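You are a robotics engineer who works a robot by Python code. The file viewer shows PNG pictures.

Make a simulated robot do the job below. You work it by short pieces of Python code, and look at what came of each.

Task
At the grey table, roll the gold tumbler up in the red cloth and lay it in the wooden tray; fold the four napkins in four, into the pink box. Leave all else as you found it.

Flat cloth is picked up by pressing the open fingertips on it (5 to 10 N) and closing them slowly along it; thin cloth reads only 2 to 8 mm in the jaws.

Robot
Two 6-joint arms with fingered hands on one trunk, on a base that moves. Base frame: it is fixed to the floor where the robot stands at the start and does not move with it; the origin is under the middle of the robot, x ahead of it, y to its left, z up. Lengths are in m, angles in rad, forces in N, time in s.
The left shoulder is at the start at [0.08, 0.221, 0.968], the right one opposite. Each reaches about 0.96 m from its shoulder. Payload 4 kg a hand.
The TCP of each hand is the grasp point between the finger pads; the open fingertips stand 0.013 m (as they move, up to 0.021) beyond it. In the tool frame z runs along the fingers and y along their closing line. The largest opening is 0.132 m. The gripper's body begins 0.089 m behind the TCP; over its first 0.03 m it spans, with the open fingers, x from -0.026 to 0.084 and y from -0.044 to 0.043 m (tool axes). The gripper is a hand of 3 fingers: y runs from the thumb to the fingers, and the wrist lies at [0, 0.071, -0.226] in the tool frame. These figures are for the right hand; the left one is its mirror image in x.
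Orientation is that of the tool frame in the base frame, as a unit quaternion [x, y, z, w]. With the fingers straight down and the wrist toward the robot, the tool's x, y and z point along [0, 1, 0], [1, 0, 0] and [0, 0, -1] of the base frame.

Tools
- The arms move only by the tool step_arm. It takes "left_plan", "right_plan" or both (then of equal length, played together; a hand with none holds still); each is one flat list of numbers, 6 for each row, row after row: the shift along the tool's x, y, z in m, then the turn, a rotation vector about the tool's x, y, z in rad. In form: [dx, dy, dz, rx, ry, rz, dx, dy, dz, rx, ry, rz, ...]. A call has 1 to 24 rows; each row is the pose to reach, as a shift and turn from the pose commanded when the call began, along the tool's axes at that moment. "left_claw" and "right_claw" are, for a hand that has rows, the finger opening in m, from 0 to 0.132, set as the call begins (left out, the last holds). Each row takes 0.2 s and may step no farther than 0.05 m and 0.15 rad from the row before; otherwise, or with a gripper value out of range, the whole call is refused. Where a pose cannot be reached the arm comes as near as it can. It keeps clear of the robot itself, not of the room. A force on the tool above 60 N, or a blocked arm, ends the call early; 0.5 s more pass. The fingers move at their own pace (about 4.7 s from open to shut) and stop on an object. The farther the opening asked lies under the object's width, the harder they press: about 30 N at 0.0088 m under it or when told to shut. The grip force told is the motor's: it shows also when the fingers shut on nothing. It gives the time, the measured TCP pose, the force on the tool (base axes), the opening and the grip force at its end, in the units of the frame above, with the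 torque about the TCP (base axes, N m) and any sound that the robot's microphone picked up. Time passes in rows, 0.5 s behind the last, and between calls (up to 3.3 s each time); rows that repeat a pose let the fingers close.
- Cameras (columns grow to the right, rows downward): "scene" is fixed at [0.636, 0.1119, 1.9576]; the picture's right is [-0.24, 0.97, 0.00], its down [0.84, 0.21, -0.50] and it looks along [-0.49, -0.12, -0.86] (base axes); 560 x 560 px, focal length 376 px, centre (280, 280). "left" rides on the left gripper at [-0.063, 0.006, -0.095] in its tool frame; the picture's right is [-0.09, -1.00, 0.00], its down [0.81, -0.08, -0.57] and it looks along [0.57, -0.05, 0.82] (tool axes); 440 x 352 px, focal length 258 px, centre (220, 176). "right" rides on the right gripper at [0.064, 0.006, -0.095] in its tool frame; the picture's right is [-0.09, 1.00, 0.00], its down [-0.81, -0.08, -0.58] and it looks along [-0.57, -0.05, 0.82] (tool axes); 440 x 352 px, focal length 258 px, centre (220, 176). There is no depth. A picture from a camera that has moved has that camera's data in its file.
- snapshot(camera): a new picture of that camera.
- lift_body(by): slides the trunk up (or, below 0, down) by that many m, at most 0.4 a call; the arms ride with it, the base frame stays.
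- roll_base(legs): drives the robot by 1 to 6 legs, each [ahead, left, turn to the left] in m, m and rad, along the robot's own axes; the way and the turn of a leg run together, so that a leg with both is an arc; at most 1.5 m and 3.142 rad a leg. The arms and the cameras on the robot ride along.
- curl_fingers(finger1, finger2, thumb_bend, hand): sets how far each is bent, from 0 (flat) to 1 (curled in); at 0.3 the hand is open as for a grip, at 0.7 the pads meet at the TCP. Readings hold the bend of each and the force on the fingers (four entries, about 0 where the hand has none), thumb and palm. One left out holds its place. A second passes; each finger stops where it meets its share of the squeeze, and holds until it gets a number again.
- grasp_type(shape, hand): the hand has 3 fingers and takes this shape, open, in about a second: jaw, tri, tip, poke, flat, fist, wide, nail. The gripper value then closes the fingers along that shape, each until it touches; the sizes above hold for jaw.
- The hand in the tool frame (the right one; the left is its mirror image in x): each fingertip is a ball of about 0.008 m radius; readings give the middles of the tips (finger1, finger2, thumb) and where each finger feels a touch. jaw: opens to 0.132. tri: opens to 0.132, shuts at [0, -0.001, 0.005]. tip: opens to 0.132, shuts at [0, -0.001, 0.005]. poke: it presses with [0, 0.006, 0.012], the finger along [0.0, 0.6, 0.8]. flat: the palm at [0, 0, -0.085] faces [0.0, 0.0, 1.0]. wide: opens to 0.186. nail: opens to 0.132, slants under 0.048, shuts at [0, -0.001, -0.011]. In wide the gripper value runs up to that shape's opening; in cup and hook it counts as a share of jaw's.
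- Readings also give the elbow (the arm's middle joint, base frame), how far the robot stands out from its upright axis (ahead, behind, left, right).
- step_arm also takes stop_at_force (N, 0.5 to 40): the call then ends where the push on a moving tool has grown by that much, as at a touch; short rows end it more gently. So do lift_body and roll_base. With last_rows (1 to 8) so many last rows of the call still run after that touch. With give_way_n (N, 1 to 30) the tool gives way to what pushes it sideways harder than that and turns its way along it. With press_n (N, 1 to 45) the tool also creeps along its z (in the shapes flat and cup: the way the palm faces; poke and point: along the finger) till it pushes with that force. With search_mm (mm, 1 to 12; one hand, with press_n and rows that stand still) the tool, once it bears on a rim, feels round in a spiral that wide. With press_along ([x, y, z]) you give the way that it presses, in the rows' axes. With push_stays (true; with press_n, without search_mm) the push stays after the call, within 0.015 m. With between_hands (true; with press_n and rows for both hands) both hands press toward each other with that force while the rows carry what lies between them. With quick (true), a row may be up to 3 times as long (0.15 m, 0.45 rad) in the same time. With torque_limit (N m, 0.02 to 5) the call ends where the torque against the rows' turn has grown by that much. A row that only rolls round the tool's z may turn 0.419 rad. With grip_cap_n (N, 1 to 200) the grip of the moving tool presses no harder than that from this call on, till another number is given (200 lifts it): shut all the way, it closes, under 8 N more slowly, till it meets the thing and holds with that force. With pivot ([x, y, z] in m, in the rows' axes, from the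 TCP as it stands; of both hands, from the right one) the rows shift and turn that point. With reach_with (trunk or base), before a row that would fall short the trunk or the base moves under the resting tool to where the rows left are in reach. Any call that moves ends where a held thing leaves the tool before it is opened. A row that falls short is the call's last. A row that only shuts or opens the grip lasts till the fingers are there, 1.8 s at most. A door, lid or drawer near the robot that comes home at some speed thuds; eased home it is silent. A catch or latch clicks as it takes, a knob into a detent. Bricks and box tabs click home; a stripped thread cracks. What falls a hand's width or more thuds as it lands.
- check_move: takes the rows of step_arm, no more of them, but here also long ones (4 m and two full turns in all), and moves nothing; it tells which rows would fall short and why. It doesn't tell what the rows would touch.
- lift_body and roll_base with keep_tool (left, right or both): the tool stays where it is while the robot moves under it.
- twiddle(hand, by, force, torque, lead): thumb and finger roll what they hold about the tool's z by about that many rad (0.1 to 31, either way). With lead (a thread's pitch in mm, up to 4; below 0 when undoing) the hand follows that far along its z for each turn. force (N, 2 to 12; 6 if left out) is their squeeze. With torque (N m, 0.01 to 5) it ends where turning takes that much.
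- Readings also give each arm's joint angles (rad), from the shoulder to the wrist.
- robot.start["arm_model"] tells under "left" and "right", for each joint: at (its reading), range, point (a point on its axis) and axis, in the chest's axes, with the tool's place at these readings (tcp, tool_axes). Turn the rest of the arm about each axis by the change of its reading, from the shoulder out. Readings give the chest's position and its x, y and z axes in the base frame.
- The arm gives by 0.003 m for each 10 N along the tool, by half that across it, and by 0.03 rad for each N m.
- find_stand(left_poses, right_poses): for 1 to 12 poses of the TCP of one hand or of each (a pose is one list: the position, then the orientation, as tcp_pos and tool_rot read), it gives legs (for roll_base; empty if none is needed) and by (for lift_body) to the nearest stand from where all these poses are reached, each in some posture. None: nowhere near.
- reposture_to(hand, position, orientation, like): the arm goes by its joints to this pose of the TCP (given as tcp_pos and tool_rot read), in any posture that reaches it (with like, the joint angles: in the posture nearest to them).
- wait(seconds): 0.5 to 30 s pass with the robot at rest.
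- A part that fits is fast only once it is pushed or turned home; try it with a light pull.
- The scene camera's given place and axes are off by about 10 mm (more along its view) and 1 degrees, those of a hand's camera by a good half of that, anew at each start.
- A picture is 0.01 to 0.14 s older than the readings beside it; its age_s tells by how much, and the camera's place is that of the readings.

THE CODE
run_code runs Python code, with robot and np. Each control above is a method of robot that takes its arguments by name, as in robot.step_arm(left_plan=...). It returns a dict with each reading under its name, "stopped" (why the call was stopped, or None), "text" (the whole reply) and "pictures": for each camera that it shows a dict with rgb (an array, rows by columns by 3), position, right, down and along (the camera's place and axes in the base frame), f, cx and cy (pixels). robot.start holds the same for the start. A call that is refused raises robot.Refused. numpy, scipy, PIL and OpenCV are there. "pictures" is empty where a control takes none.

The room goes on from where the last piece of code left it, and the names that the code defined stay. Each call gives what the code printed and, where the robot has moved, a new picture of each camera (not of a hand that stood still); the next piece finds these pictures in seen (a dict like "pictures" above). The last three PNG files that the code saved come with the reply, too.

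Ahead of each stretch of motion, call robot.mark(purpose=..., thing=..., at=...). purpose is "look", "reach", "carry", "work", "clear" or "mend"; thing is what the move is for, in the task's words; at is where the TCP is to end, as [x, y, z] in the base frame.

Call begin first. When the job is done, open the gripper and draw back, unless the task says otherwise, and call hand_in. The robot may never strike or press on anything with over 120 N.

Request:
begin()

```text
The code runs in /workdir/runs/start0.
time: 0.0
left_tcp_pos: [0.5734, 0.401, 0.422]
left_tool_rot: [0.685, 0.685, 0.224, 0.104]
left_force: [0.0, 0.0, 0.0]
left_wrist_torque: [0.0, 0.0, 0.0]
left_opening: 0.1319
left_grasp_force: 0.0
left_shape: jaw
left_bend: [0.3, 0.3, 0.3]
left_finger forces: [0.0, 0.0, 0.0, 0.0, 0.0, 0.0]
left_fingertips: [[-0.0126, 0.0744, 0.0054], [0.0117, 0.0739, 0.0042], [0.0005, -0.0753, 0.0044]]
left_joint angles: [0.3, 0.258, 0.0, 1.536, -0.23, -1.962, -0.311]
left_elbow: [0.207, 0.26, 0.615]
right_tcp_pos: [0.2741, -0.1987, 1.0271]
right_tool_rot: [0.707, 0.707, -0.002, -0.002]
right_force: [0.0, 0.0, 0.0]
right_wrist_torque: [0.0, 0.0, 0.0]
right_opening: 0.1319
right_grasp_force: 0.1
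right_shape: jaw
right_bend: [0.3, 0.3, 0.3]
right_finger forces: [0.0, 0.1, 0.0, 0.0, 0.1, 0.0]
right_fingertips: [[0.0119, 0.0746, 0.0046], [-0.0124, 0.0744, 0.0051], [-0.0003, -0.0747, 0.0034]]
right_joint angles: [-0.082, 1.363, 0.0, 2.218, -0.058, 2.002, 0.038]
right_elbow: [0.454, -0.19, 0.928]
trunk travel left (down, up): [-0.22, 0.62]
robot x, y, heading: [0.0003, 0.0003, 0.0]
stands out: [0.65, 0.29, 0.42, 0.3]
chest position: [0.0027, 0.0004, 0.9675]
chest axes: [[1.0, 0.0, -0.0028], [0.0, 1.0, -0.0005], [0.0028, 0.0005, 1.0]]
at 0 s; pictures: scene, right, left
```

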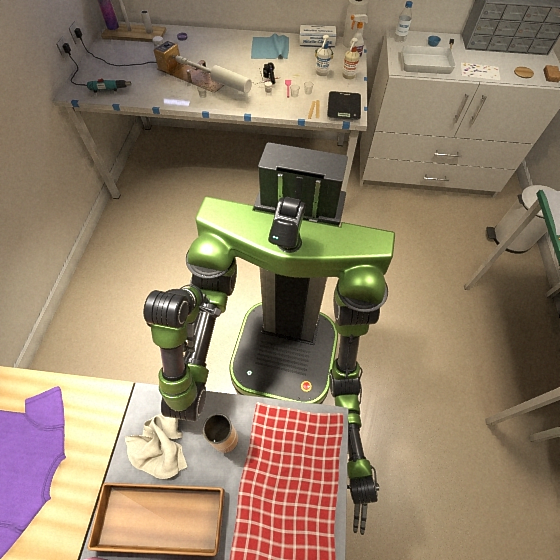

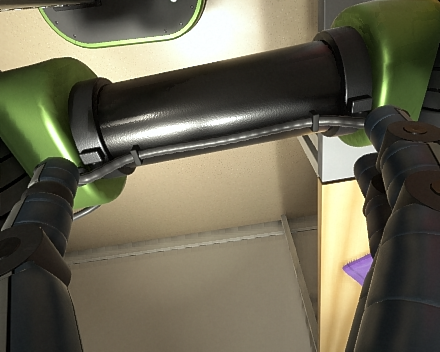

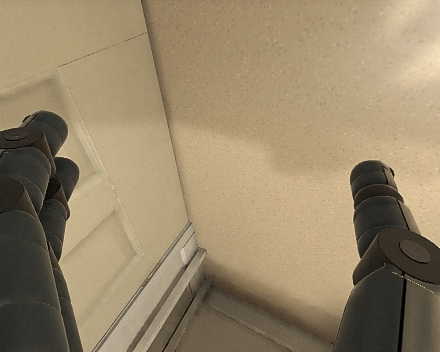

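```python
import numpy as np, cv2, json
from PIL import Image
s=robot.start
for k,v in s.items():
    if k not in('pictures','text'): print(k, v)
for c,p in s['pictures'].items():
    print(c,{k:(v if k!='rgb' else v.shape) for k,v in p.items()})
im=s['pictures']['scene']['rgb']
Image.fromarray(im).resize((1120,1120),Image.LANCZOS).save('a.png')
Image.fromarray(im[360:560,60:380]).resize((1280,800),Image.LANCZOS).save('b.png')
print([m for m in dir(robot) if not m.startswith('_')])
```

```text
stopped None
time 0.0
left_tcp_pos [0.5734, 0.401, 0.422]
left_tool_rot [0.685, 0.685, 0.224, 0.104]
left_force [0.0, 0.0, 0.0]
left_wrist_torque [0.0, 0.0, 0.0]
left_opening 0.1319
left_grasp_force 0.0
left_shape jaw
left_bend [0.3, 0.3, 0.3]
left_finger forces [0.0, 0.0, 0.0, 0.0, 0.0, 0.0]
left_fingertips [[-0.0126, 0.0744, 0.0054], [0.0117, 0.0739, 0.0042], [0.0005, -0.0753, 0.0044]]
left_joint angles [0.3, 0.258, 0.0, 1.536, -0.23, -1.962, -0.311]
left_elbow [0.207, 0.26, 0.615]
right_tcp_pos [0.2741, -0.1987, 1.0271]
right_tool_rot [0.707, 0.707, -0.002, -0.002]
right_force [0.0, 0.0, 0.0]
right_wrist_torque [0.0, 0.0, 0.0]
right_opening 0.1319
right_grasp_force 0.1
right_shape jaw
right_bend [0.3, 0.3, 0.3]
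right_finger forces [0.0, 0.1, 0.0, 0.0, 0.1, 0.0]
right_fingertips [[0.0119, 0.0746, 0.0046], [-0.0124, 0.0744, 0.0051], [-0.0003, -0.0747, 0.0034]]
right_joint angles [-0.082, 1.363, 0.0, 2.218, -0.058, 2.002, 0.038]
right_elbow [0.454, -0.19, 0.928]
trunk travel left (down, up) [-0.22, 0.62]
robot x, y, heading [0.0003, 0.0003, 0.0]
stands out [0.65, 0.29, 0.42, 0.3]
chest position [0.0027, 0.0004, 0.9675]
chest axes [[1.0, 0.0, -0.0028], [0.0, 1.0, -0.0005], [0.0028, 0.0005, 1.0]]
arm_model {'left': {'at': [0.29967, 0.25831, 0.0, 1.53606, -0.23091, -1.96175, -0.31119], 'range': [[-1.8675, 1.8675], [-1.15192, 2.16421], [0.0, 0.0], [0.03491, 2.56563], [-2.86234, 2.86234], [-2.00713, 2.00713], [-3.00197, 3.00197]], 'point': [[0.077, 0.2203, 0.1041], [0.0773, 0.2204, 0.0005], [0.1051, 0.2289, -0.1082], [0.2049, 0.2597, -0.352], [0.3149, 0.2937, -0.3644], [0.5314, 0.3606, -0.3122], [0.5158, 0.3712, -0.3796]], 'axis': [[-0.0028, -0.0005, 1.0], [0.2952, -0.9554, 0.0004], [0.0, 0.0, 0.0], [0.2952, -0.9554, 0.0004], [-0.931, -0.2878, -0.2245], [0.3365, -0.915, -0.2226], [0.2241, -0.1518, 0.9627]], 'slides': [False, False, False, False, False, False, False], 'tcp': [0.571, 0.4006, -0.5419], 'tool_axes': [[-0.0402, 0.9855, 0.1648], [0.89, -0.0396, 0.4543], [0.4542, 0.1649, -0.8755]]}, 'right': {'at': [-0.08255, 1.3638, 0.0, 2.21779, -0.05812, 2.00189, 0.03822], 'range': [[-1.8675, 1.8675], [-1.15192, 2.16421], [0.0, 0.0], [0.03491, 2.56563], [-2.86234, 2.86234], [-2.00713, 2.00713], [-3.00197, 3.00197]], 'point': [[0.077, -0.2213, 0.1039], [0.0773, -0.2213, 0.0003], [0.1871, -0.2122, -0.0226], [0.4509, -0.1903, -0.0387], [0.4384, -0.1914, 0.0765], [0.3391, -0.1997, 0.2866], [0.2941, -0.1997, 0.233]], 'axis': [[0.0028, 0.0005, -1.0], [0.0825, -0.9966, -0.0002], [0.0, 0.0, 0.0],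 [0.0825, -0.9966, -0.0002], [-0.4269, -0.0355, 0.9036], [0.0301, -0.9992, -0.0251], [-0.6427, -0.0001, -0.7661]], 'slides': [False, False, False, False, False, False, False], 'tcp': [0.2684, -0.1996, 0.061], 'tool_axes': [[-0.0008, 1.0, 0.0005], [1.0, 0.0008, 0.0001], [0.0001, 0.0005, -1.0]]}}
scene {'position': array([0.636 , 0.1119, 1.9576]), 'right': array([-0.2379,  0.9713,  0.    ]), 'down': array([ 0.8402,  0.2058, -0.5018]), 'along': array([-0.4874, -0.1194, -0.865 ]), 'f': 376.2, 'cx': 280.0, 'cy': 280.0, 'age_s': 0.067, 'rgb': (560, 560, 3)}
right {'position': array([ 0.2805, -0.1354,  1.1214]), 'right': array([ 0.9959, -0.0905, -0.0057]), 'down': array([-0.0708, -0.8148,  0.5755]), 'along': array([-0.0568, -0.5727, -0.8178]), 'f': 257.7, 'cx': 220.0, 'cy': 176.0, 'age_s': 0.022, 'rgb': (352, 440, 3)}
left {'position': array([0.5386, 0.3244, 0.4977]), 'right': array([-0.885 , -0.0531, -0.4624]), 'down': array([-0.3588,  0.7109,  0.6049]), 'along': array([ 0.2966,  0.7013, -0.6482]), 'f': 257.7, 'cx': 220.0, 'cy': 176.0, 'age_s': 0.016, 'rgb': (352, 440, 3)}
['Refused', 'start']
at 0 s; pictures: a.png, b.png
```

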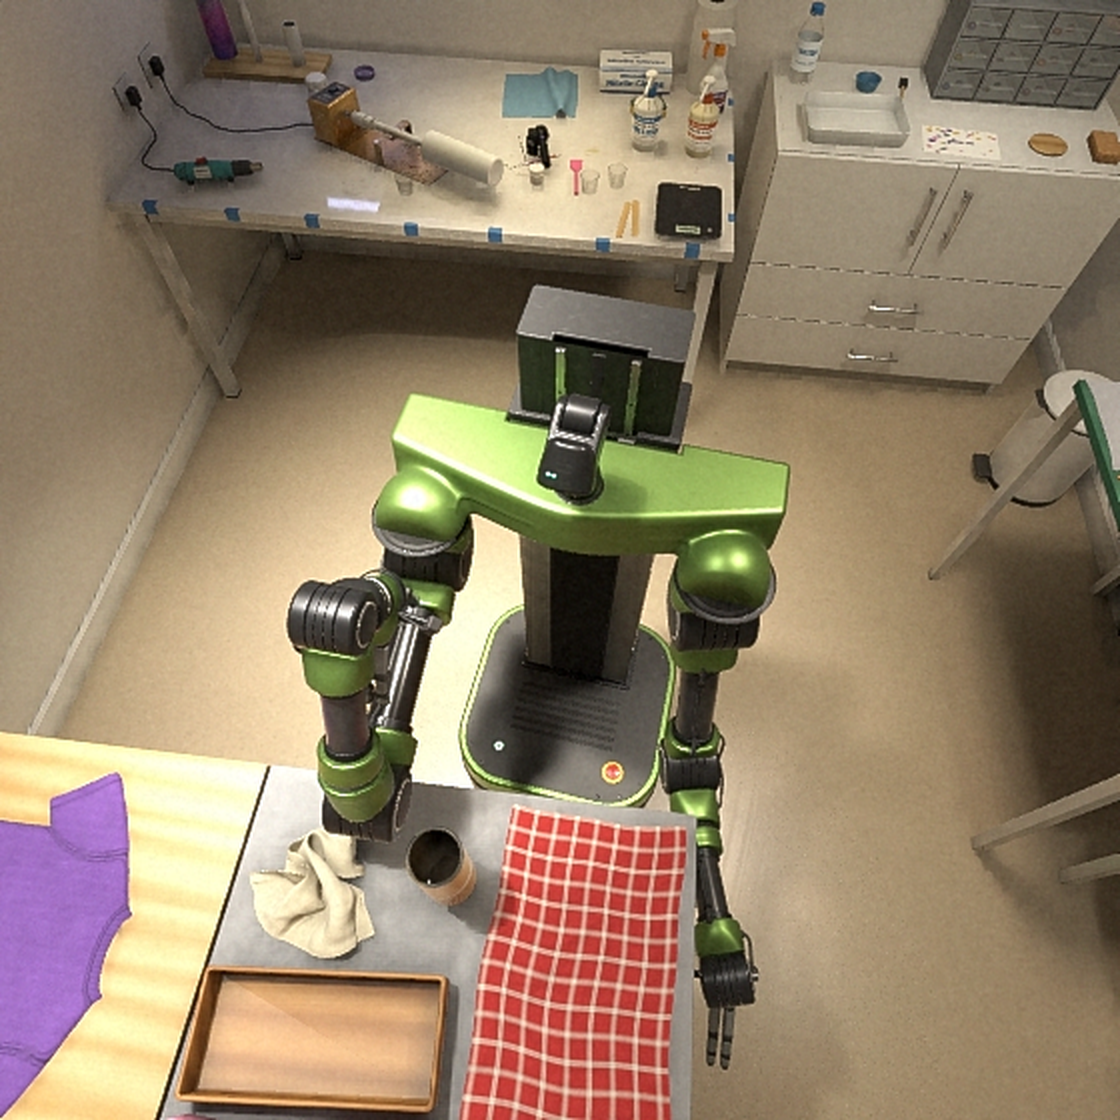

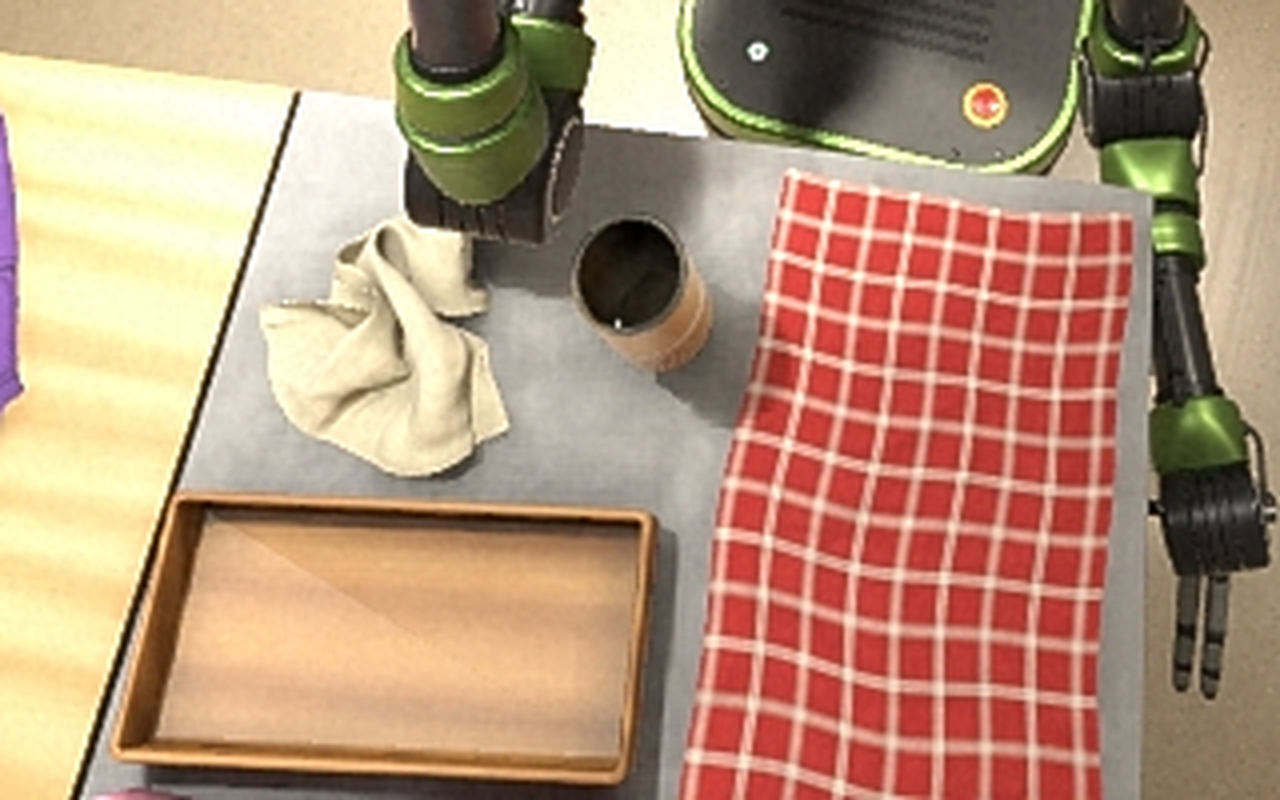

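```python
from scipy.spatial.transform import Rotation as Rot
np.set_printoptions(precision=4,suppress=True,linewidth=150)
def ray(p,u,v):
    d=np.array(p['along'])+np.array(p['right'])*(u-p['cx'])/p['f']+np.array(p['down'])*(v-p['cy'])/p['f']
    return np.array(p['position']),d/np.linalg.norm(d)
def bp(p,u,v,z):
    o,d=ray(p,u,v); return o+d*(z-o[2])/d[2]
def proj(p,X):
    X=np.atleast_2d(X)-np.array(p['position'])
    z=X@np.array(p['along'])
    return np.stack([p['cx']+p['f']*(X@np.array(p['right']))/z,p['cy']+p['f']*(X@np.array(p['down']))/z],-1)
P0=s['pictures']['scene']
pts={'tbl near right':(135,383),'tbl near left':(348,408),'red near right':(257,403),'red near left':(343,414),'red left bottom':(335,559),'red right bottom':(231,559),'tbl left bottom':(346,559),'tumbler base':(226,442),'tumbler top':(218,429),'tray a':(104,484),'tray b':(224,488),'tray c':(217,556),'tray d':(88,549),'cream':(157,447),'pink':(95,559)}
for z in (0.6,0.7,0.75,0.8,0.9):
    print(z)
    for k,(u,v) in pts.items(): print('  ',k,bp(P0,u,v,z))
```

```text
0.6
   tbl near right [ 0.4116 -0.4805  0.6   ]
   tbl near left [0.3155 0.2773 0.6   ]
   red near right [ 0.3746 -0.0352  0.6   ]
   red near left [0.3395 0.2635 0.6   ]
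   red left bottom [0.7468 0.3042 0.6   ]
   red right bottom [0.8189 0.0095 0.6   ]
   tbl left bottom [0.7391 0.3354 0.6   ]
   tumbler base [ 0.5212 -0.1018  0.6   ]
   tumbler top [ 0.4887 -0.1408  0.6   ]
   tray a [ 0.7309 -0.4399  0.6   ]
   tray b [ 0.6509 -0.0666  0.6   ]
   tray c [ 0.8219 -0.0324  0.6   ]
   tray d [ 0.8965 -0.4072  0.6   ]
   cream [ 0.5903 -0.3195  0.6   ]
   pink [ 0.9133 -0.3758  0.6   ]
0.7
   tbl near right [ 0.4282 -0.4369  0.7   ]
   tbl near left [0.3391 0.2651 0.7   ]
   red near right [ 0.3938 -0.0244  0.7   ]
   red near left [0.3613 0.2523 0.7   ]
   red left bottom [0.7386 0.29   0.7   ]
   red right bottom [0.8055 0.0171 0.7   ]
   tbl left bottom [0.7315 0.3189 0.7   ]
   tumbler base [ 0.5296 -0.0861  0.7   ]
   tumbler top [ 0.4995 -0.1221  0.7   ]
   tray a [ 0.7239 -0.3993  0.7   ]
   tray b [ 0.6498 -0.0534  0.7   ]
   tray c [ 0.8082 -0.0218  0.7   ]
   tray d [ 0.8773 -0.369   0.7   ]
   cream [ 0.5936 -0.2877  0.7   ]
   pink [ 0.8929 -0.3399  0.7   ]
0.75
   tbl near right [ 0.4364 -0.4151  0.75  ]
   tbl near left [0.3509 0.259  0.75  ]
   red near right [ 0.4035 -0.0189  0.75  ]
   red near left [0.3722 0.2468 0.75  ]
   red left bottom [0.7345 0.2829 0.75  ]
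   red right bottom [0.7987 0.0208 0.75  ]
   tbl left bottom [0.7277 0.3107 0.75  ]
   tumbler base [ 0.5339 -0.0782  0.75  ]
   tumbler top [ 0.505  -0.1128  0.75  ]
   tray a [ 0.7204 -0.379   0.75  ]
   tray b [ 0.6493 -0.0469  0.75  ]
   tray c [ 0.8014 -0.0165  0.75  ]
   tray d [ 0.8677 -0.3499  0.75  ]
   cream [ 0.5953 -0.2718  0.75  ]
   pink [ 0.8827 -0.3219  0.75  ]
0.8
   tbl near right [ 0.4447 -0.3933  0.8   ]
   tbl near left [0.3627 0.2529 0.8   ]
   red near right [ 0.4131 -0.0135  0.8   ]
   red near left [0.3832 0.2412 0.8   ]
   red left bottom [0.7304 0.2759 0.8   ]
   red right bottom [0.792  0.0246 0.8   ]
   tbl left bottom [0.7239 0.3024 0.8   ]
   tumbler base [ 0.5381 -0.0703  0.8   ]
   tumbler top [ 0.5104 -0.1035  0.8   ]
   tray a [ 0.7169 -0.3586  0.8   ]
   tray b [ 0.6487 -0.0403  0.8   ]
   tray c [ 0.7945 -0.0111  0.8   ]
   tray d [ 0.8581 -0.3307  0.8   ]
   cream [ 0.597  -0.2559  0.8   ]
   pink [ 0.8725 -0.3039  0.8   ]
0.9
   tbl near right [ 0.4612 -0.3496  0.9   ]
   tbl near left [0.3863 0.2408 0.9   ]
   red near right [ 0.4324 -0.0027  0.9   ]
   red near left [0.405 0.23  0.9  ]
   red left bottom [0.7223 0.2617 0.9   ]
   red right bottom [0.7785 0.0322 0.9   ]
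   tbl left bottom [0.7163 0.286  0.9   ]
   tumbler base [ 0.5465 -0.0546  0.9   ]
   tumbler top [ 0.5212 -0.0849  0.9   ]
   tray a [ 0.7099 -0.318   0.9   ]
   tray b [ 0.6476 -0.0271  0.9   ]
   tray c [ 0.7808 -0.0005  0.9   ]
   tray d [ 0.8389 -0.2925  0.9   ]
   cream [ 0.6004 -0.2241  0.9   ]
   pink [ 0.852 -0.268  0.9  ]
at 0 s; pictures: none, as the robot has not moved
```

```python
from scipy.optimize import least_squares
AM=s['arm_model']
def rv(ax,a): return Rot.from_rotvec(np.array(ax)/np.linalg.norm(ax)*a).as_matrix()
def rodr(k,a):
    K=np.array([[0,-k[2],k[1]],[k[2],0,-k[0]],[-k[1],k[0],0]]); return np.eye(3)+np.sin(a)*K+(1-np.cos(a))*K@K
JI=[0,1,3,4,5,6]
MD={}
for h in('left','right'):
    m=AM[h]
    T=np.array(m['tool_axes']).T
    U,_,Vt=np.linalg.svd(T); T=U@Vt
    MD[h]=dict(at=np.array(m['at'])[JI],lo=np.array(m['range'])[JI,0],hi=np.array(m['range'])[JI,1],pt=np.array(m['point'])[JI],ax=np.array([np.array(m['axis'][i])/np.linalg.norm(m['axis'][i]) for i in JI]),tcp=np.array(m['tcp']),T=T)
def fk(h,q,full=False):
    m=MD[h]; R=np.eye(3); t=np.zeros(3); pts=[]; axs=[]
    for i in range(6):
        pts.append(R@m['pt'][i]+t); axs.append(R@m['ax'][i])
        Ri=rodr(m['ax'][i],q[i]-m['at'][i]); ti=m['pt'][i]-Ri@m['pt'][i]
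        t=R@ti+t; R=R@Ri
    p=R@m['tcp']+t; Rt=R@m['T']
    return (p,Rt,np.array(pts),np.array(axs)) if full else (p,Rt)
def ik(h,p,Rt,q0,it=60):
    m=MD[h]; q=np.clip(np.array(q0,float),m['lo'],m['hi'])
    for k in range(it):
        pp,RR,pts,axs=fk(h,q,True)
        e=np.r_[p-pp,0.3*Rot.from_matrix(Rt@RR.T).as_rotvec()]
        if np.linalg.norm(e)<1e-5: break
        J=np.vstack([np.cross(axs,pp-pts).T,0.3*axs.T])
        dq=J.T@np.linalg.solve(J@J.T+1e-4*np.eye(6),e)
        n=np.abs(dq).max()
        if n>0.4: dq*=0.4/n
        q=np.clip(q+dq,m['lo'],m['hi'])
    pp,RR=fk(h,q)
    e=np.r_[p-pp,0.3*Rot.from_matrix(Rt@RR.T).as_rotvec()]
    return q,np.linalg.norm(e)
def ik_all(h,p,Rt,n=25,seed=0):
    m=MD[h]; rng=np.random.default_rng(seed); out=[]
    for i in range(n):
        q,e=ik(h,p,Rt,rng.uniform(m['lo'],m['hi']))
        if e<1e-3 and not any(np.abs(q-o).max()<0.05 for o in out): out.append(q)
    return out
def Rdown(yaw):
    # fingers straight down, tool y (thumb -> fingers) along base direction yaw
    y=np.array([np.cos(yaw),np.sin(yaw),0]); z=np.array([0,0,-1.]); return np.stack([np.cross(y,z),y,z],1)
for h in('left','right'):
    p,R=fk(h,MD[h]['at']); print(h,p,Rot.from_matrix(R).as_quat())
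    p,R,pts,axs=fk(h,np.zeros(6),True); print(p,R,pts,axs,sep='\n')
for cz in (1.2,1.35,1.5):
  for yaw in (0,45,90,135,180,225,270,315):
    sol=ik_all('right',np.array([0.55,-0.1,0.77-cz]),Rdown(np.radians(yaw)),n=14)
    print(cz,yaw,[q.round(2).tolist() for q in sol])
L=s['pictures']['left']
for uv in [(143,0),(165,100),(190,222),(207,280),(350,350)]: print(uv,bp(L,*uv,0))
Image.fromarray(L['rgb']).resize((880,704),Image.LANCZOS).save('a.png')
Image.fromarray(s['pictures']['right']['rgb']).resize((880,704),Image.LANCZOS).save('b.png')
```

```text
left [ 0.571   0.4006 -0.5419] [0.6846 0.6849 0.226  0.1057]
[ 0.1709  0.2208 -0.9345]
[[ 0.      0.7642  0.6449]
 [ 1.     -0.0003  0.0004]
 [ 0.0005  0.6449 -0.7642]]
[[ 0.077   0.2203  0.1041]
 [ 0.0773  0.2204  0.0005]
 [ 0.1163  0.2206 -0.3744]
 [ 0.0787  0.2206 -0.4839]
 [ 0.0794  0.2207 -0.7165]
 [ 0.0797  0.2207 -0.7865]]
[[-0.0028 -0.0005  1.    ]
 [ 0.     -1.     -0.0004]
 [ 0.     -1.     -0.0004]
 [-0.0028 -0.0005  1.    ]
 [ 0.     -1.     -0.0005]
 [-0.0028 -0.0005  1.    ]]
right [ 0.2684 -0.1996  0.061 ] [ 0.7068  0.7074  0.0002 -0.0001]
[ 0.1705 -0.2209 -0.9347]
[[ 0.      0.7643  0.6448]
 [ 1.     -0.0003  0.0003]
 [ 0.0004  0.6448 -0.7643]]
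[[ 0.077  -0.2213  0.1039]
 [ 0.0773 -0.2213  0.0003]
 [ 0.1162 -0.2211 -0.3746]
 [ 0.0784 -0.2211 -0.4842]
 [ 0.0791 -0.221  -0.7167]
 [ 0.0793 -0.221  -0.7867]]
[[ 0.0028  0.0005 -1.    ]
 [ 0.     -1.     -0.0004]
 [ 0.     -1.     -0.0004]
 [ 0.0027  0.0005 -1.    ]
 [ 0.     -1.     -0.0004]
 [ 0.0027  0.0004 -1.    ]]
1.2 0 []
1.2 45 []
1.2 90 []
1.2 135 [[-0.39, 0.29, 1.82, 2.5, 1.75, 0.93]]
1.2 180 []
1.2 225 [[-0.17, 0.22, 1.92, -2.76, 1.54, -0.51], [-0.17, 0.22, 1.92, 0.38, -1.54, 2.63]]
1.2 270 [[-0.11, 0.33, 1.75, -2.4, 1.9, -1.15], [-0.11, 0.33, 1.75, 0.74, -1.9, 1.99]]
1.2 315 []
1.35 0 []
1.35 45 []
1.35 90 [[-0.39, 0.35, 1.28, 2.47, 1.86, 1.83], [-0.39, 0.35, 1.28, -0.67, -1.86, -1.31]]
1.35 135 [[-0.39, 0.2, 1.5, 2.5, 1.42, 1.18]]
1.35 180 [[-0.29, 0.1, 1.62, -0.21, -1.06, -2.81]]
1.35 225 [[-0.17, 0.12, 1.59, -2.72, 1.15, -0.68], [-0.17, 0.12, 1.59, 0.42, -1.15, 2.46]]
1.35 270 [[-0.11, 0.25, 1.42, -2.45, 1.58, -1.42], [-0.11, 0.25, 1.42, 0.69, -1.58, 1.72]]
1.35 315 [[-0.14, 0.41, 1.2, -2.54, 2.0, -2.08], [-0.14, 0.41, 1.2, 0.6, -2.0, 1.06]]
1.5 0 []
1.5 45 []
1.5 90 [[-0.39, 0.59, 0.41, 2.49, 1.36, 2.22], [-0.39, 0.6, 0.4, -0.65, -1.36, -0.92]]
1.5 135 [[-0.39, 0.31, 0.89, 2.38, 1.03, 1.52]]
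1.5 180 [[-0.29, 0.18, 1.06, 2.81, 0.6, 0.51], [-0.29, 0.18, 1.06, -0.33, -0.6, -2.63]]
1.5 225 [[-0.17, 0.21, 1.03, -2.55, 0.73, -0.96], [-0.17, 0.21, 1.03, 0.59, -0.73, 2.18]]
1.5 270 [[-0.11, 0.39, 0.77, -2.38, 1.19, -1.77], [-0.11, 0.39, 0.77, 0.76, -1.19, 1.37]]
1.5 315 []
(143, 0) [ 0.9732  0.4493 -0.    ]
(165, 100) [0.9429 0.6683 0.    ]
(190, 222) [0.882  1.1782 0.    ]
(207, 280) [0.7954 1.6196 0.    ]
(350, 350) [0.126  1.5391 0.    ]
at 0 s; pictures: a.png, b.png
```

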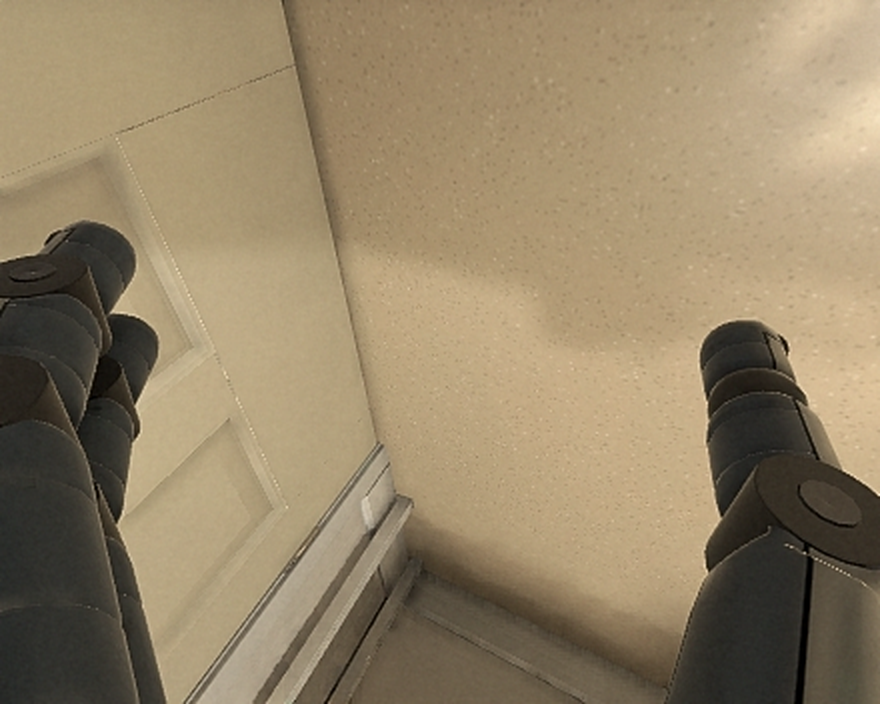

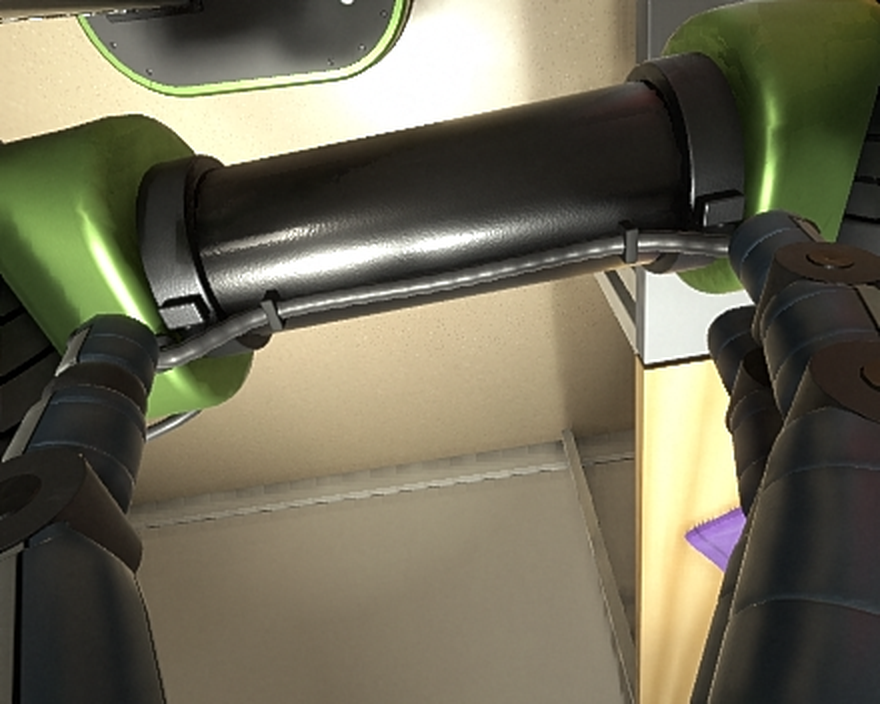

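```python
def tri(obs):
    A=np.zeros((3,3)); b=np.zeros(3)
    for p,u,v in obs:
        o,d=ray(p,u,v); M=np.eye(3)-np.outer(d,d); A+=M; b+=M@o
    X=np.linalg.solve(A,b)
    return X,[np.round(proj(p,X)[0]-[u,v],1).tolist() for p,u,v in obs]
R0=s['pictures']['right']
print(tri([(P0,134.7,383),(R0,321.5,181.5)]))
print(tri([(P0,59,386.3),(R0,342.5,268)]))
for cz in (1.25,1.35,1.45):
  for yaw in (0,45,90,135,180,225,270,315):
    sol=ik_all('left',np.array([0.55,0.15,0.77-cz]),Rdown(np.radians(yaw)),n=20)
    print(cz,yaw,[q.round(2).tolist() for q in sol])
```

```text
(array([ 0.4349, -0.4192,  0.7502]), [[-0.7, -0.8], [0.8, -1.7]])
(array([ 0.502 , -0.6346,  0.7772]), [[-0.9, -1.9], [1.9, -2.4]])
1.25 0 []
1.25 45 []
1.25 90 [[0.0, 0.28, 1.67, -2.4, 1.87, -1.31], [0.0, 0.28, 1.67, 0.74, -1.87, 1.83]]
1.25 135 [[-0.05, 0.16, 1.85, -2.69, 1.46, -0.66], [-0.05, 0.16, 1.85, 0.45, -1.46, 2.48]]
1.25 180 [[-0.17, 0.12, 1.89, -0.11, -1.33, -2.98]]
1.25 225 [[-0.28, 0.2, 1.79, 2.55, 1.6, 0.92]]
1.25 270 []
1.25 315 []
1.35 0 []
1.35 45 []
1.35 90 [[0.0, 0.24, 1.43, -2.44, 1.65, -1.5], [0.0, 0.24, 1.43, 0.7, -1.65, 1.64]]
1.35 135 [[-0.05, 0.11, 1.61, 0.48, -1.21, 2.35], [-0.05, 0.11, 1.61, -2.66, 1.21, -0.79]]
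1.35 180 [[-0.17, 0.07, 1.66, -0.13, -1.04, -2.94]]
1.35 225 [[-0.28, 0.15, 1.55, 2.53, 1.37, 1.09]]
1.35 270 [[-0.29, 0.3, 1.35, 2.45, 1.82, 1.74]]
1.35 315 []
1.45 0 [[-0.13, 0.62, 0.53, 0.09, -1.85, 0.12]]
1.45 45 [[-0.04, 0.49, 0.77, -2.64, 1.75, -2.35], [-0.04, 0.49, 0.77, 0.5, -1.75, 0.79]]
1.45 90 [[0.0, 0.29, 1.07, -2.43, 1.41, -1.7], [0.0, 0.29, 1.07, 0.71, -1.41, 1.44]]
1.45 135 [[-0.05, 0.14, 1.28, 0.56, -0.94, 2.18], [-0.05, 0.14, 1.28, -2.58, 0.94, -0.96]]
1.45 180 [[-0.17, 0.1, 1.33, -0.16, -0.75, -2.89]]
1.45 225 [[-0.28, 0.19, 1.21, 2.47, 1.12, 1.28]]
1.45 270 [[-0.29, 0.37, 0.96, 2.48, 1.57, 1.95], [-0.29, 0.37, 0.96, -0.66, -1.57, -1.2]]
1.45 315 [[-0.23, 0.55, 0.65, 2.78, 1.81, 2.61], [-0.23, 0.55, 0.66, -0.36, -1.81, -0.54]]
at 0 s; pictures: none, as the robot has not moved
```

```python
from scipy.spatial.transform import Slerp
ST=dict(s)
PICS=[]
def upd(r):
    for k,v in r.items():
        if k not in('pictures','text'): ST[k]=v
    return r
def pose(h): return np.array(ST[h+'_tcp_pos'],float),Rot.from_quat(ST[h+'_tool_rot']).as_matrix()
def joints(h): return np.array(ST[h+'_joint angles'],float)[JI]
def chest(): return np.array(ST['chest position'],float),np.array(ST['chest axes'],float).T
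def q7(q): return [float(x) for x in (q[0],q[1],0,q[2],q[3],q[4],q[5])]
def fkw(h,q,C=None,full=False):
    c,A=C or chest(); o=fk(h,q,True)
    if full: return c+A@o[0],A@o[1],c+o[2]@A.T
    return c+A@o[0],A@o[1]
def ikw(h,p,R,q0,C=None):
    c,A=C or chest(); return ik(h,A.T@(np.array(p)-c),A.T@R,q0)
def ikw_all(h,p,R,C=None,n=20):
    c,A=C or chest(); return ik_all(h,A.T@(np.array(p)-c),A.T@R,n)
def Rz(a): return Rot.from_rotvec([0,0,a]).as_matrix()
def mkC(x,y,hd,z): return (np.array([x,y,z]),Rz(hd))
def rows_of(h,poses,start=None):
    p0,R0_=start or pose(h); out=[]
    for p,R in poses: out+=list(R0_.T@(np.array(p)-p0))+list(Rot.from_matrix(R0_.T@R).as_rotvec())
    return [float(x) for x in out]
def brief(r,hs=('left','right')):
    print('t',r.get('time'),'stopped',r.get('stopped'),'base',r.get('robot x, y, heading'),'chest',r.get('chest position'),{k:v for k,v in r.items() if 'sound' in k})
    for h in hs: print(' ',h,r[h+'_tcp_pos'],r[h+'_tool_rot'],'F',r[h+'_force'],'open',r[h+'_opening'],'grip',r[h+'_grasp_force'],'q',r[h+'_joint angles'])
def jpath(h,qs,dp=0.042,dr=0.13):
    # poses along a smooth joint path through qs
    from scipy.interpolate import PchipInterpolator
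    qs=np.array(qs); t=np.linspace(0,1,len(qs)); f=PchipInterpolator(t,qs)
    ts=np.linspace(0,1,400); P=[fkw(h,f(x)) for x in ts]
    p0,R0_=pose(h); dpp=p0-P[0][0]
    d=np.r_[0,np.cumsum([max(np.linalg.norm(P[i+1][0]-P[i][0])/dp,Rot.from_matrix(P[i][1].T@P[i+1][1]).magnitude()/dr) for i in range(len(P)-1)])]
    n=int(np.ceil(d[-1])); tt=np.interp(np.linspace(0,d[-1],n+1)[1:],d,ts)
    return [(fkw(h,f(x))[0]+dpp,fkw(h,f(x))[1]) for x in tt],[f(x) for x in tt]
TH=np.radians(7.5); U=np.array([np.cos(TH),np.sin(TH),0]); W=np.array([-np.sin(TH),np.cos(TH),0]); Z=np.array([0,0,1.]); O=np.array([0.351,0.259,0])
def T(u,w,z): return O+u*U+w*W+z*Z
def toT(p):
    p=np.array(p)-O; return np.stack([p@U,p@W,p@Z],-1)
def Rtilt(yaw,tilt,toward):
    # fingers down, tool y along yaw, then the fingers swung by tilt toward base direction 'toward'
    ax=np.cross([0,0,-1.],[np.cos(toward),np.sin(toward),0]); return rodr(ax,tilt)@Rdown(yaw)
q0=joints('left')
ps,qs=jpath('left',[q0,[0.5,0.22,1.65,0.0,-1.75,0.2],[0.55,0.15,1.9,0.35,-1.45,1.1]])
for (p,R),q in zip(ps,qs):
    o=fkw('left',q,full=True); print(toT(p).round(3),toT(o[2][2:]).round(3).tolist())
print(robot.check_move(left_plan=rows_of('left',ps))['text'])
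C=mkC(0,0,0,1.37)
for h,p,R in [('left',[0.62,0.15,1.12],Rtilt(np.radians(97),np.radians(40),TH)),('left',[0.66,0.12,1.15],Rtilt(np.radians(97),np.radians(45),TH)),('right',[0.5,-0.2,1.1],Rtilt(np.radians(150),np.radians(30),np.radians(60))),('right',[0.65,-0.15,1.15],Rtilt(np.radians(277),np.radians(45),TH)),('right',[0.5,-0.2,1.05],Rtilt(np.radians(97),np.radians(10),TH))]:
    print(h,p,[q.round(2).tolist() for q in ikw_all(h,p,R,C)])
print(bp(P0,285,403,0.15),bp(P0,231,370,0.15),bp(P0,337,350,0.15),bp(P0,287,337,0.2))
```

```text
[0.242 0.14  0.427] [[-0.146, 0.027, 0.614], [-0.034, 0.052, 0.602], [0.187, 0.103, 0.655], [0.175, 0.113, 0.587]]
[0.245 0.164 0.433] [[-0.15, 0.032, 0.613], [-0.039, 0.062, 0.603], [0.179, 0.123, 0.659], [0.171, 0.131, 0.59]]
[0.247 0.184 0.441] [[-0.154, 0.036, 0.612], [-0.044, 0.07, 0.603], [0.171, 0.138, 0.662], [0.167, 0.145, 0.593]]
[0.25  0.201 0.45 ] [[-0.157, 0.038, 0.612], [-0.048, 0.076, 0.604], [0.164, 0.15, 0.667], [0.164, 0.155, 0.597]]
[0.252 0.214 0.46 ] [[-0.161, 0.04, 0.611], [-0.052, 0.08, 0.605], [0.157, 0.159, 0.671], [0.161, 0.163, 0.601]]
[0.255 0.223 0.47 ] [[-0.164, 0.041, 0.61], [-0.056, 0.083, 0.606], [0.151, 0.163, 0.676], [0.16, 0.166, 0.607]]
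[0.257 0.23  0.481] [[-0.167, 0.041, 0.609], [-0.06, 0.084, 0.608], [0.145, 0.167, 0.681], [0.159, 0.168, 0.613]]
[0.259 0.236 0.492] [[-0.17, 0.041, 0.608], [-0.063, 0.085, 0.609], [0.139, 0.169, 0.687], [0.158, 0.169, 0.62]]
[0.259 0.24  0.503] [[-0.173, 0.04, 0.607], [-0.067, 0.085, 0.61], [0.133, 0.17, 0.693], [0.157, 0.169, 0.627]]
[0.259 0.243 0.514] [[-0.176, 0.04, 0.606], [-0.07, 0.085, 0.612], [0.128, 0.171, 0.7], [0.155, 0.169, 0.636]]
[0.258 0.244 0.525] [[-0.179, 0.039, 0.605], [-0.073, 0.085, 0.614], [0.122, 0.171, 0.706], [0.154, 0.168, 0.644]]
[0.257 0.243 0.535] [[-0.182, 0.038, 0.604], [-0.077, 0.085, 0.616], [0.116, 0.17, 0.713], [0.153, 0.166, 0.653]]
[0.256 0.241 0.545] [[-0.185, 0.037, 0.603], [-0.08, 0.084, 0.617], [0.111, 0.168, 0.72], [0.151, 0.163, 0.663]]
[0.255 0.236 0.555] [[-0.188, 0.036, 0.603], [-0.084, 0.082, 0.619], [0.105, 0.166, 0.727], [0.149, 0.16, 0.673]]
every row is in reach
left fingertips at the last pose, as now bent (base frame): [[0.553, 0.587, 0.596], [0.535, 0.586, 0.581], [0.605, 0.471, 0.517]]
left [0.62, 0.15, 1.12] [[-0.05, 0.35, 2.19, -2.56, 1.72, -1.32], [-0.05, 0.35, 2.19, 0.58, -1.72, 1.82]]
left [0.66, 0.12, 1.15] [[-0.12, 0.44, 2.1, -2.63, 1.64, -1.34], [-0.12, 0.44, 2.1, 0.51, -1.64, 1.8]]
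right [0.5, -0.2, 1.1] [[0.13, 0.2, 2.45, 0.11, -1.81, -2.48]]
right [0.65, -0.15, 1.15] [[0.05, 0.45, 2.08, -2.3, 1.77, -1.52], [0.05, 0.45, 2.08, 0.84, -1.77, 1.62]]
right [0.5, -0.2, 1.05] []
[0.2568 0.043  0.15  ] [ 0.1673 -0.249   0.15  ] [-0.0564  0.2365  0.15  ] [-0.0448 -0.0191  0.2   ]
at 0 s; pictures: scene
```

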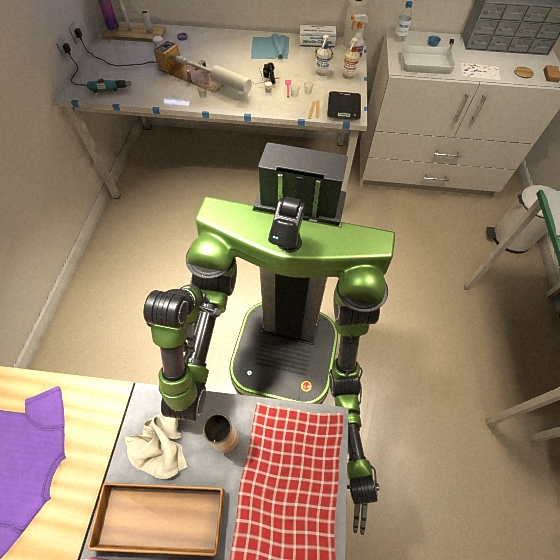

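```python
def mark(pu,th,at): robot.mark(purpose=pu,thing=th,at=[float(round(x,3)) for x in at])
mark('reach','grey table',ps[-1][0]+[0,0,0.4])
r=upd(robot.step_arm(left_plan=rows_of('left',ps))); brief(r)
if not r['stopped']:
    r=upd(robot.lift_body(by=0.4)); brief(r)
```

```text
t 4.2 stopped None base [0.0003, 0.0003, 0.0] chest [0.0025, 0.0006, 0.9675] {}
  left [0.5724, 0.5263, 0.556] [-0.121, 0.887, 0.315, 0.315] F [1.4, 0.3, -0.6] open 0.1319 grip 0.1 q [0.552, 0.148, 0.0, 1.906, 0.353, -1.452, 1.1]
  right [0.2742, -0.1983, 1.0268] [0.707, 0.707, -0.003, -0.002] F [-0.1, 0.0, 0.0] open 0.1319 grip 0.0 q [-0.084, 1.361, 0.0, 2.218, -0.059, 2.004, 0.038]
t 9.7 stopped None base [0.0003, 0.0003, 0.0] chest [0.0035, 0.0009, 1.3673] {}
  left [0.5723, 0.5268, 0.9544] [-0.12, 0.888, 0.314, 0.315] F [1.7, -0.1, -1.1] open 0.1319 grip 0.1 q [0.553, 0.147, 0.0, 1.906, 0.354, -1.452, 1.096]
  right [0.2744, -0.198, 1.4258] [0.707, 0.707, -0.003, -0.002] F [0.1, -0.5, -0.1] open 0.1319 grip 0.1 q [-0.084, 1.361, 0.0, 2.222, -0.059, 2.0, 0.04]
at 10 s; pictures: scene, right, left
```

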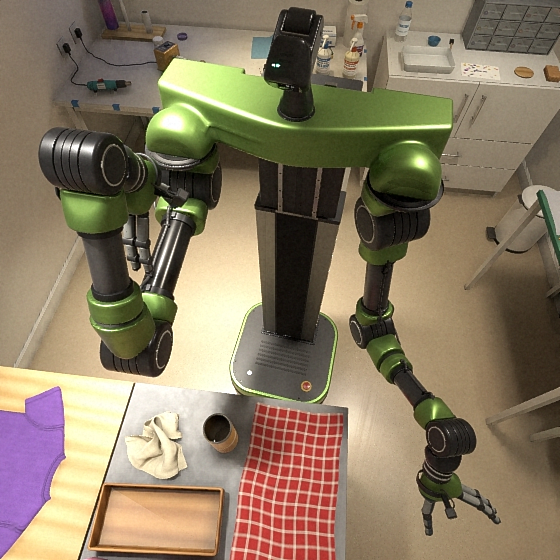

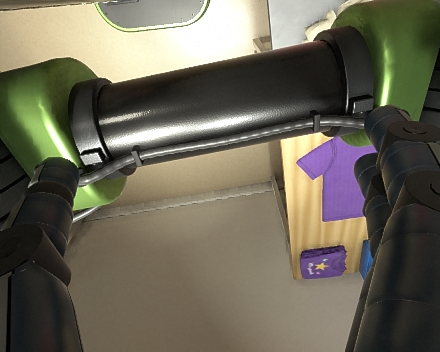

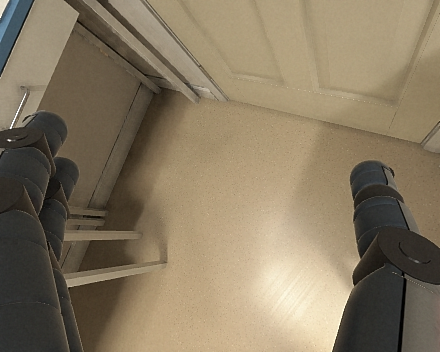

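```python
pL=np.array([0.65,0.03,1.15]); RL=Rtilt(np.radians(90),np.radians(45),0.0)
q1,e=ikw('left',pL,RL,[-0.12,0.44,2.1,0.51,-1.64,1.8]); print(q1,e)
ps,qs=jpath('left',[joints('left'),q1],dp=0.046)
print(len(ps),[toT(p).round(2).tolist() for p,R in ps])
mark('look','napkins and pink box',pL)
r=upd(robot.step_arm(left_plan=rows_of('left',ps))); brief(r)
L1=r['pictures']['left']; print({k:v for k,v in L1.items() if k!='rgb'})
Image.fromarray(L1['rgb']).resize((1320,1056),Image.LANCZOS).save('a.png')
```

```text
[-0.2861  0.4643  2.0746  0.4828 -1.62    1.8237] 8.82522523470024e-08
13 [[0.27, 0.2, 0.97], [0.29, 0.17, 0.99], [0.3, 0.13, 1.0], [0.32, 0.09, 1.02], [0.32, 0.05, 1.03], [0.33, 0.01, 1.05], [0.33, -0.03, 1.06], [0.33, -0.07, 1.08], [0.32, -0.11, 1.09], [0.31, -0.15, 1.1], [0.3, -0.19, 1.12], [0.29, -0.23, 1.13], [0.27, -0.27, 1.15]]
t 13.0 stopped None base [0.0003, 0.0003, 0.0] chest [0.0041, -0.0001, 1.3672] {}
  left [0.6524, 0.0289, 1.148] [-0.001, 0.923, 0.0, 0.384] F [0.6, 3.0, -0.3] open 0.1319 grip 0.0 q [-0.29, 0.461, 0.0, 2.079, 0.478, -1.613, 1.822]
  right [0.2746, -0.1993, 1.4268] [0.707, 0.707, -0.002, -0.003] F [0.1, -0.5, 0.1] open 0.1319 grip 0.2 q [-0.082, 1.365, 0.0, 2.22, -0.058, 1.998, 0.038]
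Traceback (most recent call last):
  File "code7", line 8, in <module>
    L1=r['pictures']['left']; print({k:v for k,v in L1.items() if k!='rgb'})
       ~~~~~~~~~~~~~^^^^^^^^
KeyError: 'left'
at 13 s; pictures: scene, left
```

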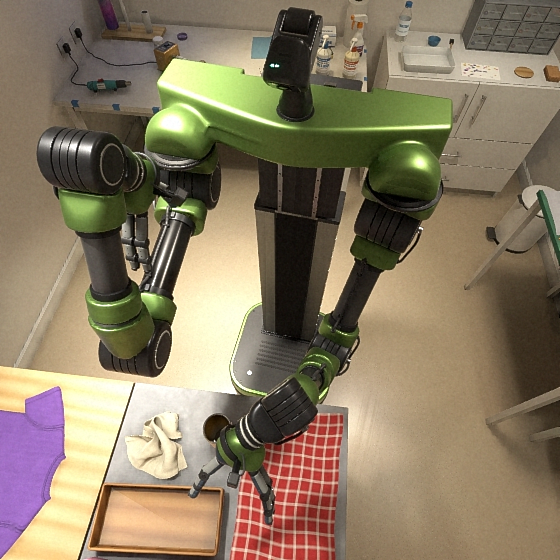

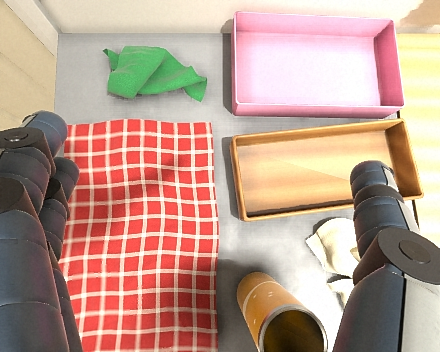

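```python
L1=seen['left']; print({k:v for k,v in L1.items() if k!='rgb'})
Image.fromarray(L1['rgb']).resize((1320,1056),Image.LANCZOS).save('a.png')
def ortho(p,z=0.75,ur=(-0.05,0.75),wr=(0.1,-0.8),res=0.001,grid=True):
    # top view: u upward, w to the left
    us=np.arange(ur[1],ur[0],-res); ws=np.arange(wr[0],wr[1],-res)
    uu,ww=np.meshgrid(us,ws,indexing='ij')
    X=O+uu[...,None]*U+ww[...,None]*W+z*Z
    uv=proj(p,X.reshape(-1,3)).reshape(uu.shape+(2,)).astype(np.float32)
    dep=((X-np.array(p['position']))@np.array(p['along']))
    uv[dep<=0]=-100
    im=cv2.remap(np.ascontiguousarray(p['rgb']),uv[...,0]-0.5,uv[...,1]-0.5,cv2.INTER_CUBIC)
    if grid:
        for u in np.arange(np.ceil(ur[0]*20)/20,ur[1],0.05):
            for w in np.arange(np.floor(wr[0]*20)/20,wr[1],-0.05):
                y=int(round((ur[1]-u)/res)); x=int(round((wr[0]-w)/res)); cv2.drawMarker(im,(x,y),(0,80,255),cv2.MARKER_CROSS,5,1)
            cv2.putText(im,'%.2f'%u,(0,int((ur[1]-u)/res)+4),0,0.4,(0,0,255),1)
        for w in np.arange(np.floor(wr[0]*20)/20,wr[1],-0.05): cv2.putText(im,'%.2f'%w,(int((wr[0]-w)/res)-18,12),0,0.4,(0,0,255),1)
    return im
Image.fromarray(ortho(L1)).save('b.png')
Image.fromarray(ortho(P0)).save('c.png')
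```

```text
{'position': array([0.6299, 0.0367, 1.26  ]), 'right': array([ 0.0686, -0.9954,  0.0665]), 'down': array([-0.9819, -0.0791, -0.1722]), 'along': array([ 0.1768, -0.0534, -0.9828]), 'f': 257.7, 'cx': 220.0, 'cy': 176.0, 'age_s': 0.045}
at 13 s; pictures: a.png, b.png, c.png
```

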